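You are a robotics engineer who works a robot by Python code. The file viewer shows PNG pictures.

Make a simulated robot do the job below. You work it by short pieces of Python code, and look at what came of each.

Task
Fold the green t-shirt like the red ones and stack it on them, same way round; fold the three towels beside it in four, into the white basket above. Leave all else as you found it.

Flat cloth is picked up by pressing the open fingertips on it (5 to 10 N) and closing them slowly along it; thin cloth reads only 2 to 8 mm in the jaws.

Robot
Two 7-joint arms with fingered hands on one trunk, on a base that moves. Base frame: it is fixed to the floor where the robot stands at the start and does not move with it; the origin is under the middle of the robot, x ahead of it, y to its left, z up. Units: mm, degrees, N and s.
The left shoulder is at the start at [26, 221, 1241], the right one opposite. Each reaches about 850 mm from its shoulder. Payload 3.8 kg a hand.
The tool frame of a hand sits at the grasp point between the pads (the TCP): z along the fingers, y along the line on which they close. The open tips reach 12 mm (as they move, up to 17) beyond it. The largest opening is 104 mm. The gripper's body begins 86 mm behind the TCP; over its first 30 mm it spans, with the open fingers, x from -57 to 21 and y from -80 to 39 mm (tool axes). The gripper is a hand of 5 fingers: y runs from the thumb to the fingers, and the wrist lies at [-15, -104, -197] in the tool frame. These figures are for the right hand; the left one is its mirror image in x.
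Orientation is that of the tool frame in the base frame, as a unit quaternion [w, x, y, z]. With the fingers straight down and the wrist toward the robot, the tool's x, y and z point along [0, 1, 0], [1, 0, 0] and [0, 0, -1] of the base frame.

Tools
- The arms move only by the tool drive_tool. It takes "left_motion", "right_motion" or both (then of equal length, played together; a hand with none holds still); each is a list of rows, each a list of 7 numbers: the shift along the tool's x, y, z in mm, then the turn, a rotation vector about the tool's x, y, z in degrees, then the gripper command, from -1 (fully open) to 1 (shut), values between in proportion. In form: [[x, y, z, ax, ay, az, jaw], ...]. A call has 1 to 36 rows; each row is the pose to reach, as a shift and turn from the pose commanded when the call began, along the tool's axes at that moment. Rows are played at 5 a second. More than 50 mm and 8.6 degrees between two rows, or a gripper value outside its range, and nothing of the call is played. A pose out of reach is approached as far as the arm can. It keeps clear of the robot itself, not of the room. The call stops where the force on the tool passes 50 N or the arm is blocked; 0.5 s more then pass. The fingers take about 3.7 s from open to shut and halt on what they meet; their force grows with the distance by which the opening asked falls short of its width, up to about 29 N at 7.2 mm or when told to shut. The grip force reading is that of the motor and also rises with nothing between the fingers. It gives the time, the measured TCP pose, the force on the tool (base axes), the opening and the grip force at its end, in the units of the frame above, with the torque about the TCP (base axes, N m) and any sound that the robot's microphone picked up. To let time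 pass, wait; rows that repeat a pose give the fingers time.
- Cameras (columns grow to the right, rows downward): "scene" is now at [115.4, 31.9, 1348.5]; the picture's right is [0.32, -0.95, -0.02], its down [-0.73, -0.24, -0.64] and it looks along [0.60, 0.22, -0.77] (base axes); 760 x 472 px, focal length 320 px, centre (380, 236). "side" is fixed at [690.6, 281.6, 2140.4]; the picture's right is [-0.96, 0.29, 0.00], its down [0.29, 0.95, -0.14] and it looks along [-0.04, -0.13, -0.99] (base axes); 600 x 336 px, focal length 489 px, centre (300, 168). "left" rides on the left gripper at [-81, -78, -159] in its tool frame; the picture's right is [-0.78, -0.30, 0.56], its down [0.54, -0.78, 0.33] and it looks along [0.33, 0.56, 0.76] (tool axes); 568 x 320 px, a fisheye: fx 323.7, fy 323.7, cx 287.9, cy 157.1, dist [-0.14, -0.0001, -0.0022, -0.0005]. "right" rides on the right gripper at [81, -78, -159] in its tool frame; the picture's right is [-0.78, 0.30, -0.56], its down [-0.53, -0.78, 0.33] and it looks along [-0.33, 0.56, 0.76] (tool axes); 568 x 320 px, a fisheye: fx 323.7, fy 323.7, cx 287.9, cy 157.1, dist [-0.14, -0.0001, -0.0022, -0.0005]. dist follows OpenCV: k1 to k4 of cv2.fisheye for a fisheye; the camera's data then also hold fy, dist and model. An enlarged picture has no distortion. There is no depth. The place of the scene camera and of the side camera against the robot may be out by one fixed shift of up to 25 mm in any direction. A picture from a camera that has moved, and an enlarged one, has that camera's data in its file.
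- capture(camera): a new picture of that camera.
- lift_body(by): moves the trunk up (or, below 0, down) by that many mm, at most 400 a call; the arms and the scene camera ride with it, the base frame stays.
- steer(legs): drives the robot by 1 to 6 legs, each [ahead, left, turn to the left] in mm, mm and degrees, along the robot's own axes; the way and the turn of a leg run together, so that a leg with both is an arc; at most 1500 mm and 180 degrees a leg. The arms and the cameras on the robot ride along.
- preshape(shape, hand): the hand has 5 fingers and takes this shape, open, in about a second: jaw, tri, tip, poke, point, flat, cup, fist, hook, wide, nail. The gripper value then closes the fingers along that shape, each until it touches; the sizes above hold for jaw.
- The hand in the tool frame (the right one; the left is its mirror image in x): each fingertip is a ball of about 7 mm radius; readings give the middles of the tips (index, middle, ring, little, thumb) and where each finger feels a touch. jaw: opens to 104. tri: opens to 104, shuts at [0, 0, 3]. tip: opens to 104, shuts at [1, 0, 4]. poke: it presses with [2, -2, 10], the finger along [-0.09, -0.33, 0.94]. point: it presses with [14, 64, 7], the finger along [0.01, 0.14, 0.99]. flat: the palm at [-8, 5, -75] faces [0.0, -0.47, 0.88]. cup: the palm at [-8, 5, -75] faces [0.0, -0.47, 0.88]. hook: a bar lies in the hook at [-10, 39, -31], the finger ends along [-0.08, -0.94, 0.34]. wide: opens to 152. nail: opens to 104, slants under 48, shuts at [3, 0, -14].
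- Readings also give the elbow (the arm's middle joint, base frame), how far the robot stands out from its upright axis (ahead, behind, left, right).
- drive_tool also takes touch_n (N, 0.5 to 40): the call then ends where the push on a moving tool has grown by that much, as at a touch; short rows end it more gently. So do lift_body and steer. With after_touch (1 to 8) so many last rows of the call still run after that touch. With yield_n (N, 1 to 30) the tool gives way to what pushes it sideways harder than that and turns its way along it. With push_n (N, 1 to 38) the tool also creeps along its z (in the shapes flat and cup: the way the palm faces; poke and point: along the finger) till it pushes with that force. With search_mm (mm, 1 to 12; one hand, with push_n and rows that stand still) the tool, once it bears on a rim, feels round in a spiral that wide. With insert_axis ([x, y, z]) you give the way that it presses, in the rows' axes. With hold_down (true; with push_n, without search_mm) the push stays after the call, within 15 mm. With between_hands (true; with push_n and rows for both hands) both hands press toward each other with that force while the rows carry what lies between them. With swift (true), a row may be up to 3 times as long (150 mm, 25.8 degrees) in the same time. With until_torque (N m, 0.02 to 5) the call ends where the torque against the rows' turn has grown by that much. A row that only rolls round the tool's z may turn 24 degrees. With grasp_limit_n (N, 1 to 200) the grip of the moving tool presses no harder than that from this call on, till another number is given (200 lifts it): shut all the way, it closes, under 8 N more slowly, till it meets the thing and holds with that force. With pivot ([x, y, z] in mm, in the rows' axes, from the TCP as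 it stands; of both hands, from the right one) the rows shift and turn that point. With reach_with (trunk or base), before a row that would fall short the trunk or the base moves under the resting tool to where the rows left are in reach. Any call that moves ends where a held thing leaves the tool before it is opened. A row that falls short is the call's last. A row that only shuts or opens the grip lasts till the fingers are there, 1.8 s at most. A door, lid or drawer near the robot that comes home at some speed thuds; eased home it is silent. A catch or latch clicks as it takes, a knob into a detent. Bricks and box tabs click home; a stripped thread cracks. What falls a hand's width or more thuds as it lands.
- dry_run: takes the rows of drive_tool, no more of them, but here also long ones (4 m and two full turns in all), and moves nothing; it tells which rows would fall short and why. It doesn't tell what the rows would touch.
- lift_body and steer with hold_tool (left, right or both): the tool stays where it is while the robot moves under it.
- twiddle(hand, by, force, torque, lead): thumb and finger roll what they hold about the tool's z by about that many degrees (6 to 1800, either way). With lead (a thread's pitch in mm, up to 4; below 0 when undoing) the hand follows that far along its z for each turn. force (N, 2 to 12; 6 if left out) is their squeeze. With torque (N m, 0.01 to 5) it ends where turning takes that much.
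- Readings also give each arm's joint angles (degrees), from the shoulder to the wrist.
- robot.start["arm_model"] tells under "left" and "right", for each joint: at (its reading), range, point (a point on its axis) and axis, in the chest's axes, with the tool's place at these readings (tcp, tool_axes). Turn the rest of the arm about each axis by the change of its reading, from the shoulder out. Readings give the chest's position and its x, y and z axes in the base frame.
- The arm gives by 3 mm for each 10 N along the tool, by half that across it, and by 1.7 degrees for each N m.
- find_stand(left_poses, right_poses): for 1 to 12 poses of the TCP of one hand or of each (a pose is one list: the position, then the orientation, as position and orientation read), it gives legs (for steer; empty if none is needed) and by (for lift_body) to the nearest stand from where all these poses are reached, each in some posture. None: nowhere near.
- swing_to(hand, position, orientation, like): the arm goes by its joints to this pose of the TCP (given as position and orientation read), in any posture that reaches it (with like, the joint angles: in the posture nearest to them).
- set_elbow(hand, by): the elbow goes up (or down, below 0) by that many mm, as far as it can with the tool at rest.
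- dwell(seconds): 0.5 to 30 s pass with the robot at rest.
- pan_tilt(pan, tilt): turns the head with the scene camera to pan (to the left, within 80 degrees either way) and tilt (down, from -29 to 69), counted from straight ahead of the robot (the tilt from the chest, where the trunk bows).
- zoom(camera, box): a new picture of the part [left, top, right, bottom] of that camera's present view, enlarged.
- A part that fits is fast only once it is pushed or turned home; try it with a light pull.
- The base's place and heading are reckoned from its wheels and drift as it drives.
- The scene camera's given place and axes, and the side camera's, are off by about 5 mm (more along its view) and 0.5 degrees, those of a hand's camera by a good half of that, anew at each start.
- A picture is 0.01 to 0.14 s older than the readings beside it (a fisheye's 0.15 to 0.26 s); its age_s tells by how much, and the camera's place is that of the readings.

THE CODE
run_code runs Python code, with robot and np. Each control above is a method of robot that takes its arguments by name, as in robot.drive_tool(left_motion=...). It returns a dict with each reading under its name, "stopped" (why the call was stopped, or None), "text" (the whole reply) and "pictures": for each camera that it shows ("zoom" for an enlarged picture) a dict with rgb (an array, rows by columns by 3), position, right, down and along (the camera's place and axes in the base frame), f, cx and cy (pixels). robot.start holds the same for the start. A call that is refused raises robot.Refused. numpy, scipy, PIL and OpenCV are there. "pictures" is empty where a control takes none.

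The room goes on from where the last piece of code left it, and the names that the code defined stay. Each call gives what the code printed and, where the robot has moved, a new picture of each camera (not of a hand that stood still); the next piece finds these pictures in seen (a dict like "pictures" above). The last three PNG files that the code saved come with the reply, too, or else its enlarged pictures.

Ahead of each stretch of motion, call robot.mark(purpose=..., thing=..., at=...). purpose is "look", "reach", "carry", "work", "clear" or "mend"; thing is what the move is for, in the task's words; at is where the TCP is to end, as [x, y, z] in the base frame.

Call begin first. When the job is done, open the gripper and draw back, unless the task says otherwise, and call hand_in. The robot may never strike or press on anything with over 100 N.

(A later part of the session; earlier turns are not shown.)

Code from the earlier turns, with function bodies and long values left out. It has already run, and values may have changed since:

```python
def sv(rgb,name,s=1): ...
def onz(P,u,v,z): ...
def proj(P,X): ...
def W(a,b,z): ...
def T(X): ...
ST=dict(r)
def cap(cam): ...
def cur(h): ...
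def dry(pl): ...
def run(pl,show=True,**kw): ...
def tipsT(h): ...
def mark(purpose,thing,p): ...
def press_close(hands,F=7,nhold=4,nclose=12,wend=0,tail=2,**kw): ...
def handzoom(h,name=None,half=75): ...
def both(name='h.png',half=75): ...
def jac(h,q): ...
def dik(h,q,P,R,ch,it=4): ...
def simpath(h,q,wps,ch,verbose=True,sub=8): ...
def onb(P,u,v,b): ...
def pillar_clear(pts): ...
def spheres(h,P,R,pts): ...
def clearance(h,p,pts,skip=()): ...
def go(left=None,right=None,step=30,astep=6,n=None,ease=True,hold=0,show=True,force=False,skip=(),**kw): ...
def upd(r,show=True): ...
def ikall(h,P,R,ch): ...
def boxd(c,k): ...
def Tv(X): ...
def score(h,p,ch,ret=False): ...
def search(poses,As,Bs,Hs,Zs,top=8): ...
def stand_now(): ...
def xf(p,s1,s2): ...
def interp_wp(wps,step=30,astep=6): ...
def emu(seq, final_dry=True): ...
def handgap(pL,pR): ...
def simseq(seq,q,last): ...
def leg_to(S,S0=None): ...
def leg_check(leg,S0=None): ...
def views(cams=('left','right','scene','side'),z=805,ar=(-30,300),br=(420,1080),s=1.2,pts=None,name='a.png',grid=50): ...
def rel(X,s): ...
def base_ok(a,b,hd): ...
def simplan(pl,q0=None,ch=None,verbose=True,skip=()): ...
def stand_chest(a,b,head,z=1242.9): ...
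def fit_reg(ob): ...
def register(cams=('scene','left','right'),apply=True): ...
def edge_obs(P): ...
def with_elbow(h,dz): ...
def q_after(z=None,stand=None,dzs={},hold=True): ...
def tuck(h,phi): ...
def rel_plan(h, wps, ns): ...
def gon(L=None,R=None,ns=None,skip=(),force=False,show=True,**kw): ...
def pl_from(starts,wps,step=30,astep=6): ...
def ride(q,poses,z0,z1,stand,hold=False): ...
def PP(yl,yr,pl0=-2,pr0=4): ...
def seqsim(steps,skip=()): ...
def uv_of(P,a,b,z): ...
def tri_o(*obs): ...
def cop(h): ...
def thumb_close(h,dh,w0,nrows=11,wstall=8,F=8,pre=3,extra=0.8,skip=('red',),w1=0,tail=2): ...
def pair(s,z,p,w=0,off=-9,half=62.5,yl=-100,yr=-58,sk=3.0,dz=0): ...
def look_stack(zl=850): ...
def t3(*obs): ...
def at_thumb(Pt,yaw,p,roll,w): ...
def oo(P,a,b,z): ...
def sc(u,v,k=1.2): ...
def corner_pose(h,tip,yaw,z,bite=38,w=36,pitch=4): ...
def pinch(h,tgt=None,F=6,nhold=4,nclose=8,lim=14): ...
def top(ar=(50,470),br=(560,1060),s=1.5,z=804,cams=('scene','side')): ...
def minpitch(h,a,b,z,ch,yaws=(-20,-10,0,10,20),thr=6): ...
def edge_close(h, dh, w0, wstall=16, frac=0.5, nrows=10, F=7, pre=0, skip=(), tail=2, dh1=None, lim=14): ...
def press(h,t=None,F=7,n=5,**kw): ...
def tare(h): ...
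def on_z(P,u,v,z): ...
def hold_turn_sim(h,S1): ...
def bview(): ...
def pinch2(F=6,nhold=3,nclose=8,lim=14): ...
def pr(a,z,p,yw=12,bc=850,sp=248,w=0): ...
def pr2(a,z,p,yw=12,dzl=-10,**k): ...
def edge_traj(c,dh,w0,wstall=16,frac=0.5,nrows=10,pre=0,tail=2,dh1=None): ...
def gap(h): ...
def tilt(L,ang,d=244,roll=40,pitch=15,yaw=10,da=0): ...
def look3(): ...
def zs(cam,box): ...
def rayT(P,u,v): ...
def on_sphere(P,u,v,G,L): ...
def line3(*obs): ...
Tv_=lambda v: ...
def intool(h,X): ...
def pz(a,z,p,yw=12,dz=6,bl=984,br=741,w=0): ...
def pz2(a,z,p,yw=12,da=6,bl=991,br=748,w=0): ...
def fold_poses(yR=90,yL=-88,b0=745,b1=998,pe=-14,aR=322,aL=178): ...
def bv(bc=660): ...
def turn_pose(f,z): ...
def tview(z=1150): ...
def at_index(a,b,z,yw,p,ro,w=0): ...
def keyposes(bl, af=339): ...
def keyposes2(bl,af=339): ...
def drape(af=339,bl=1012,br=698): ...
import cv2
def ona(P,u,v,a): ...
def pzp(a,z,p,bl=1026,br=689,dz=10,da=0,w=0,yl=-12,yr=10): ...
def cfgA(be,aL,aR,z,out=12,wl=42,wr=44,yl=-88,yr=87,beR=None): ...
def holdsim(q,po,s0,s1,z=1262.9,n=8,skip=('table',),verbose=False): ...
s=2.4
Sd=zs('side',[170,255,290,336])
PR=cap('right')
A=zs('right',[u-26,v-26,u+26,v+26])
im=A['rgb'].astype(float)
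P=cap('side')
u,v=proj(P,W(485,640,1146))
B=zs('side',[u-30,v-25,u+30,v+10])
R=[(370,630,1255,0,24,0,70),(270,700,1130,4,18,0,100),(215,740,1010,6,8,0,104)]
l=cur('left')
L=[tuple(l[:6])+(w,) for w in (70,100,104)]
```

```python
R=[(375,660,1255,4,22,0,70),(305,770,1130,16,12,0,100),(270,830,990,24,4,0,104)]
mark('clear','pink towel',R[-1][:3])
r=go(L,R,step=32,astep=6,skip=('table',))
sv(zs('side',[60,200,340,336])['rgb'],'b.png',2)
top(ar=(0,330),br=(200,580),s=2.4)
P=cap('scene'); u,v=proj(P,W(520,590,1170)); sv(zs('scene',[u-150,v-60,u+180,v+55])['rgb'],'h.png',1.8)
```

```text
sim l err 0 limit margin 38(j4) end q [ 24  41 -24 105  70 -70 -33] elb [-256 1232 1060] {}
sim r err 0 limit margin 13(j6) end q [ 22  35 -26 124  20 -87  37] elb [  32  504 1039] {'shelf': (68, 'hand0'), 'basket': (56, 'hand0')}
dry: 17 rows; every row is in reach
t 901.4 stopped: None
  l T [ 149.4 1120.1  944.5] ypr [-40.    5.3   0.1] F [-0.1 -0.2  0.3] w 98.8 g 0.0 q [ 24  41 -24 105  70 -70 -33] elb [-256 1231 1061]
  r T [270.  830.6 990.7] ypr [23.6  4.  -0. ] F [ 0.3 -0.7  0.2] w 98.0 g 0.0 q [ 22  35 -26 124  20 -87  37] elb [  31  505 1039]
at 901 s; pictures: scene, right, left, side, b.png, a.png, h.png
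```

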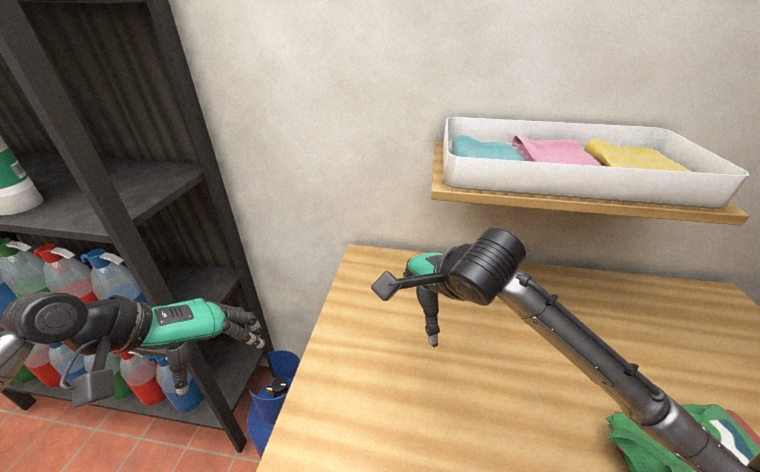

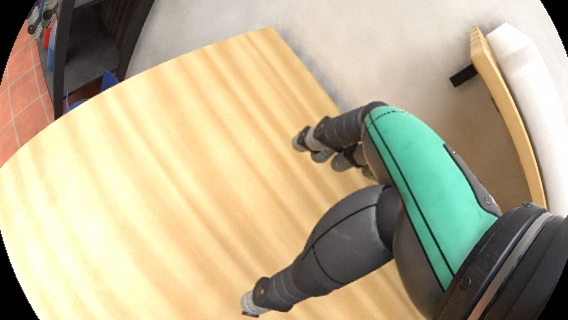

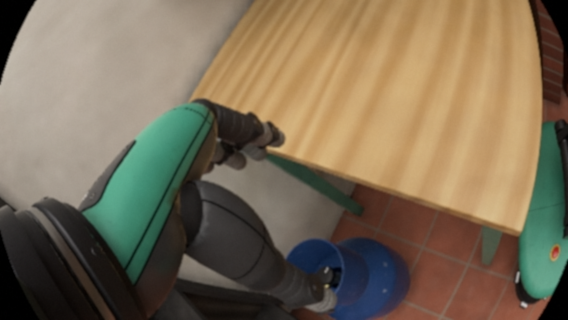

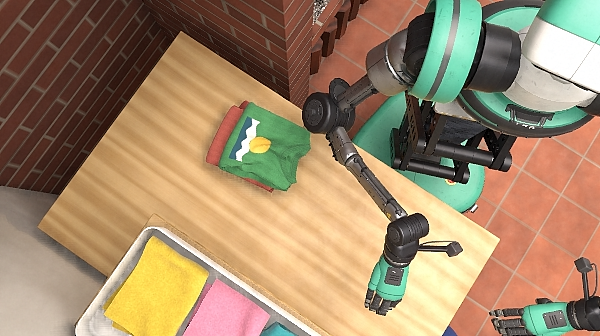

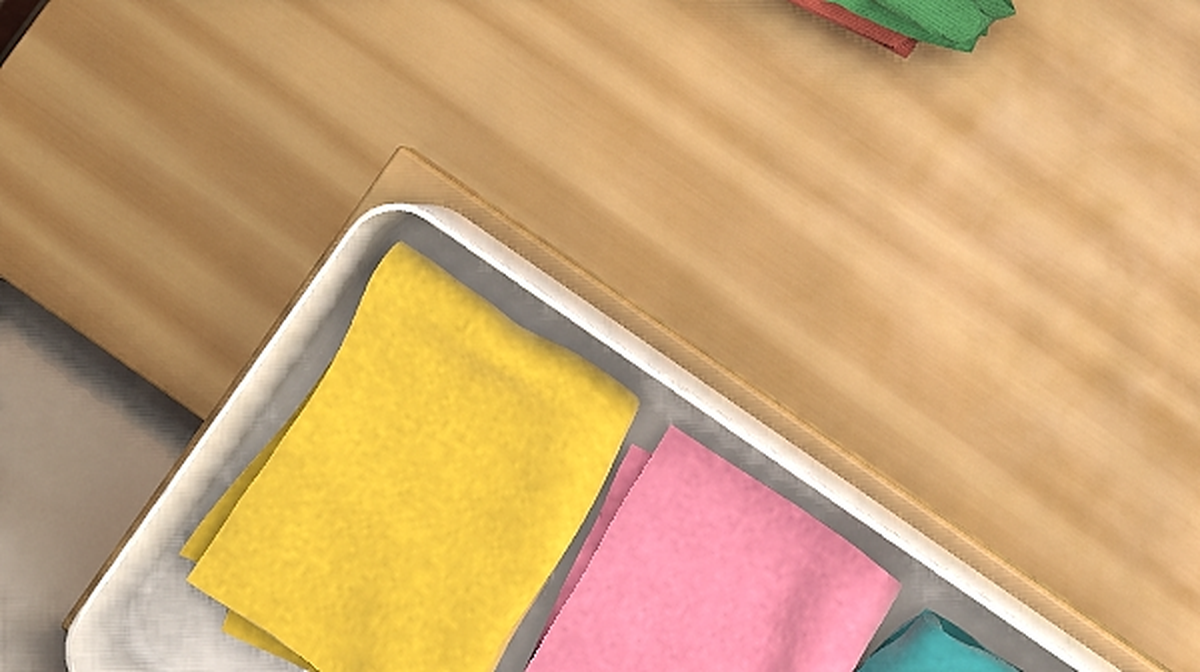

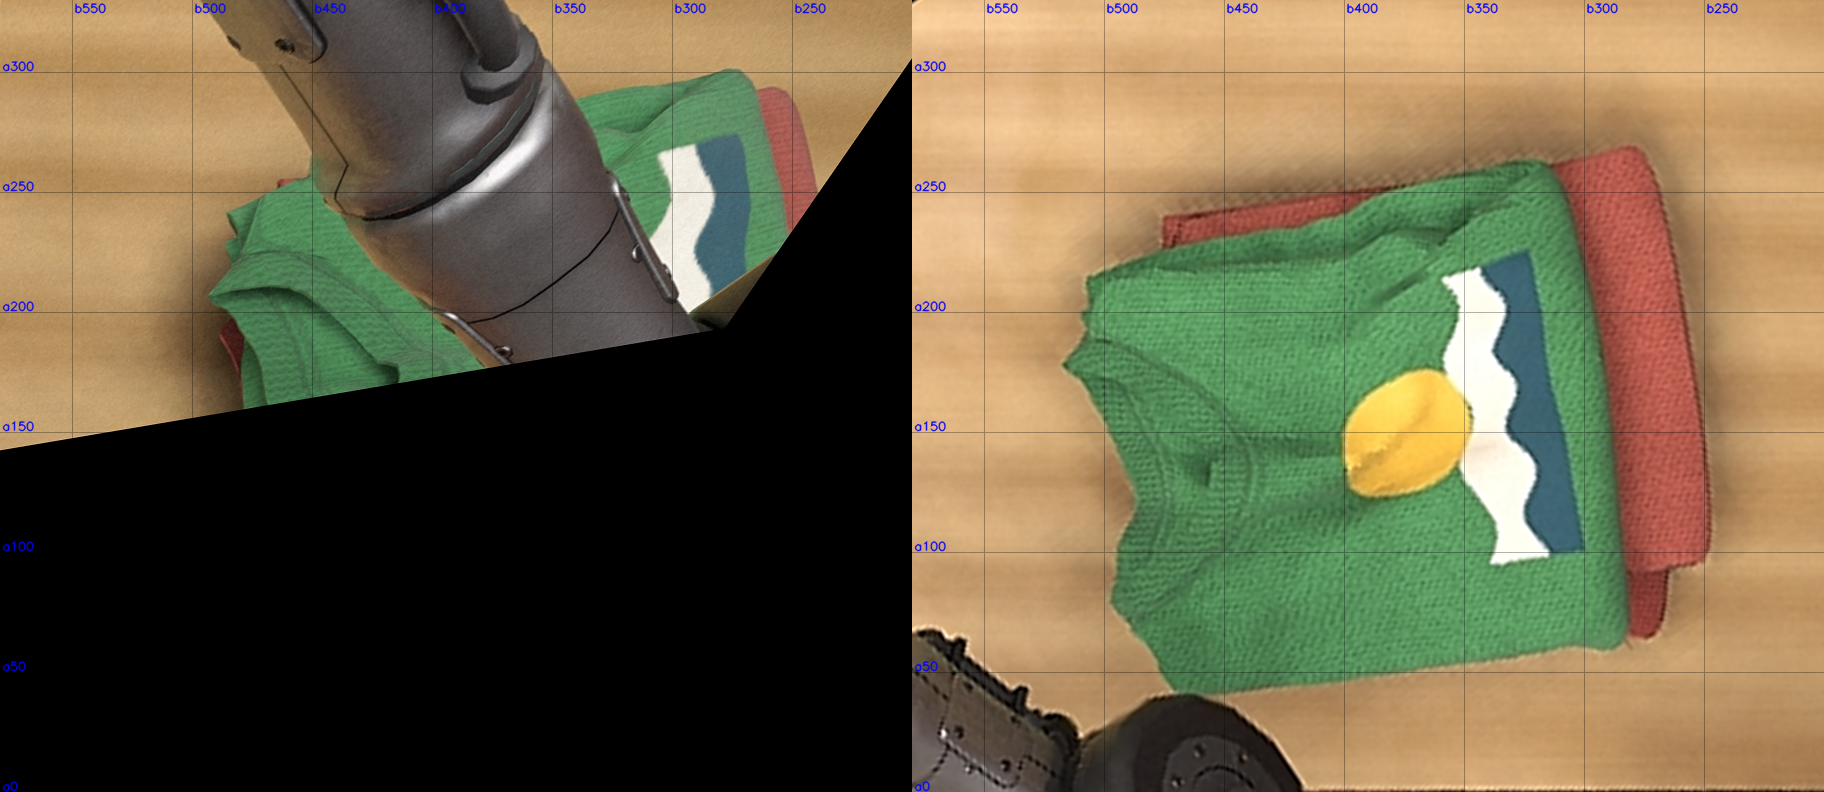

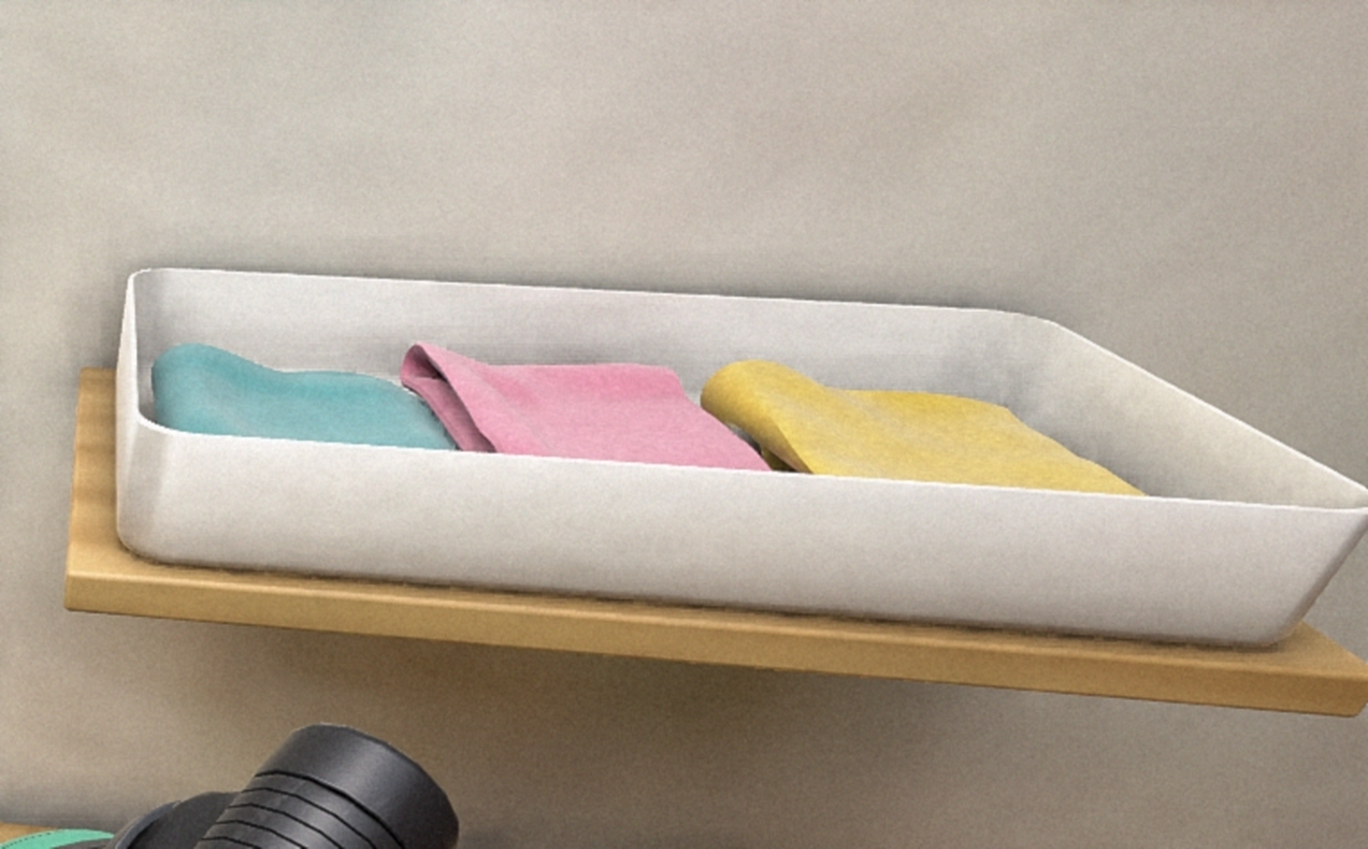

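```python
S0=robot.start['pictures']['side']['rgb']; S1=cap('side')['rgb']
sv(np.vstack([S0,S1]),'a.png',2)
sv(np.hstack([cv2.resize(x[85:205,190:330],None,fx=6,fy=6,interpolation=cv2.INTER_CUBIC) for x in (S0,S1)]),'b.png')
```

```text
at 901 s; pictures: a.png, b.png
```

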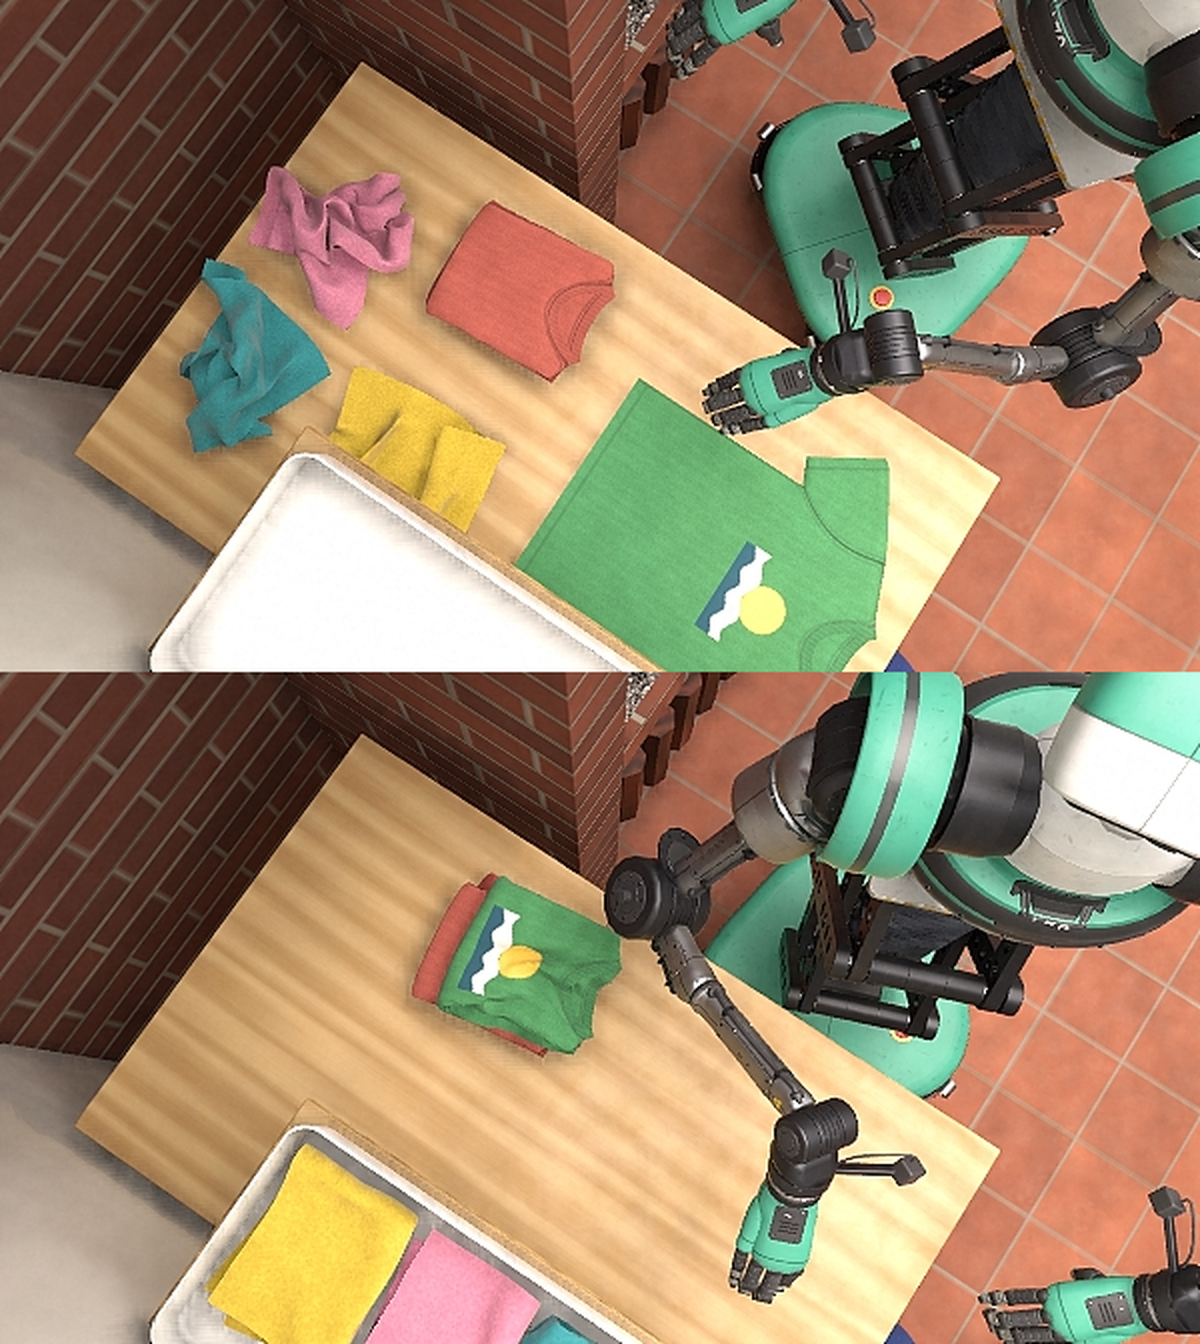

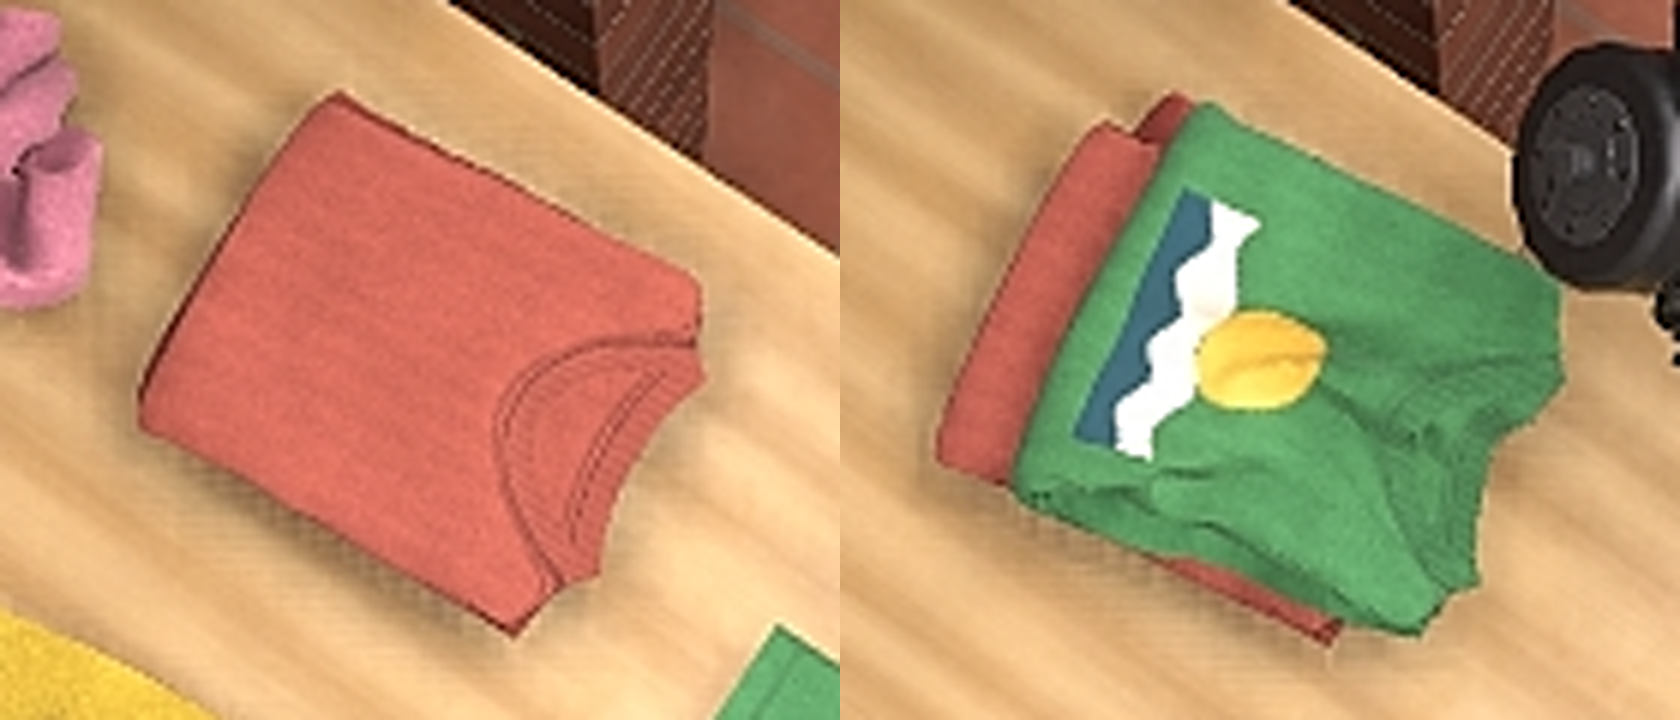

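Request:
hand_in()

```text
Handed in.
```

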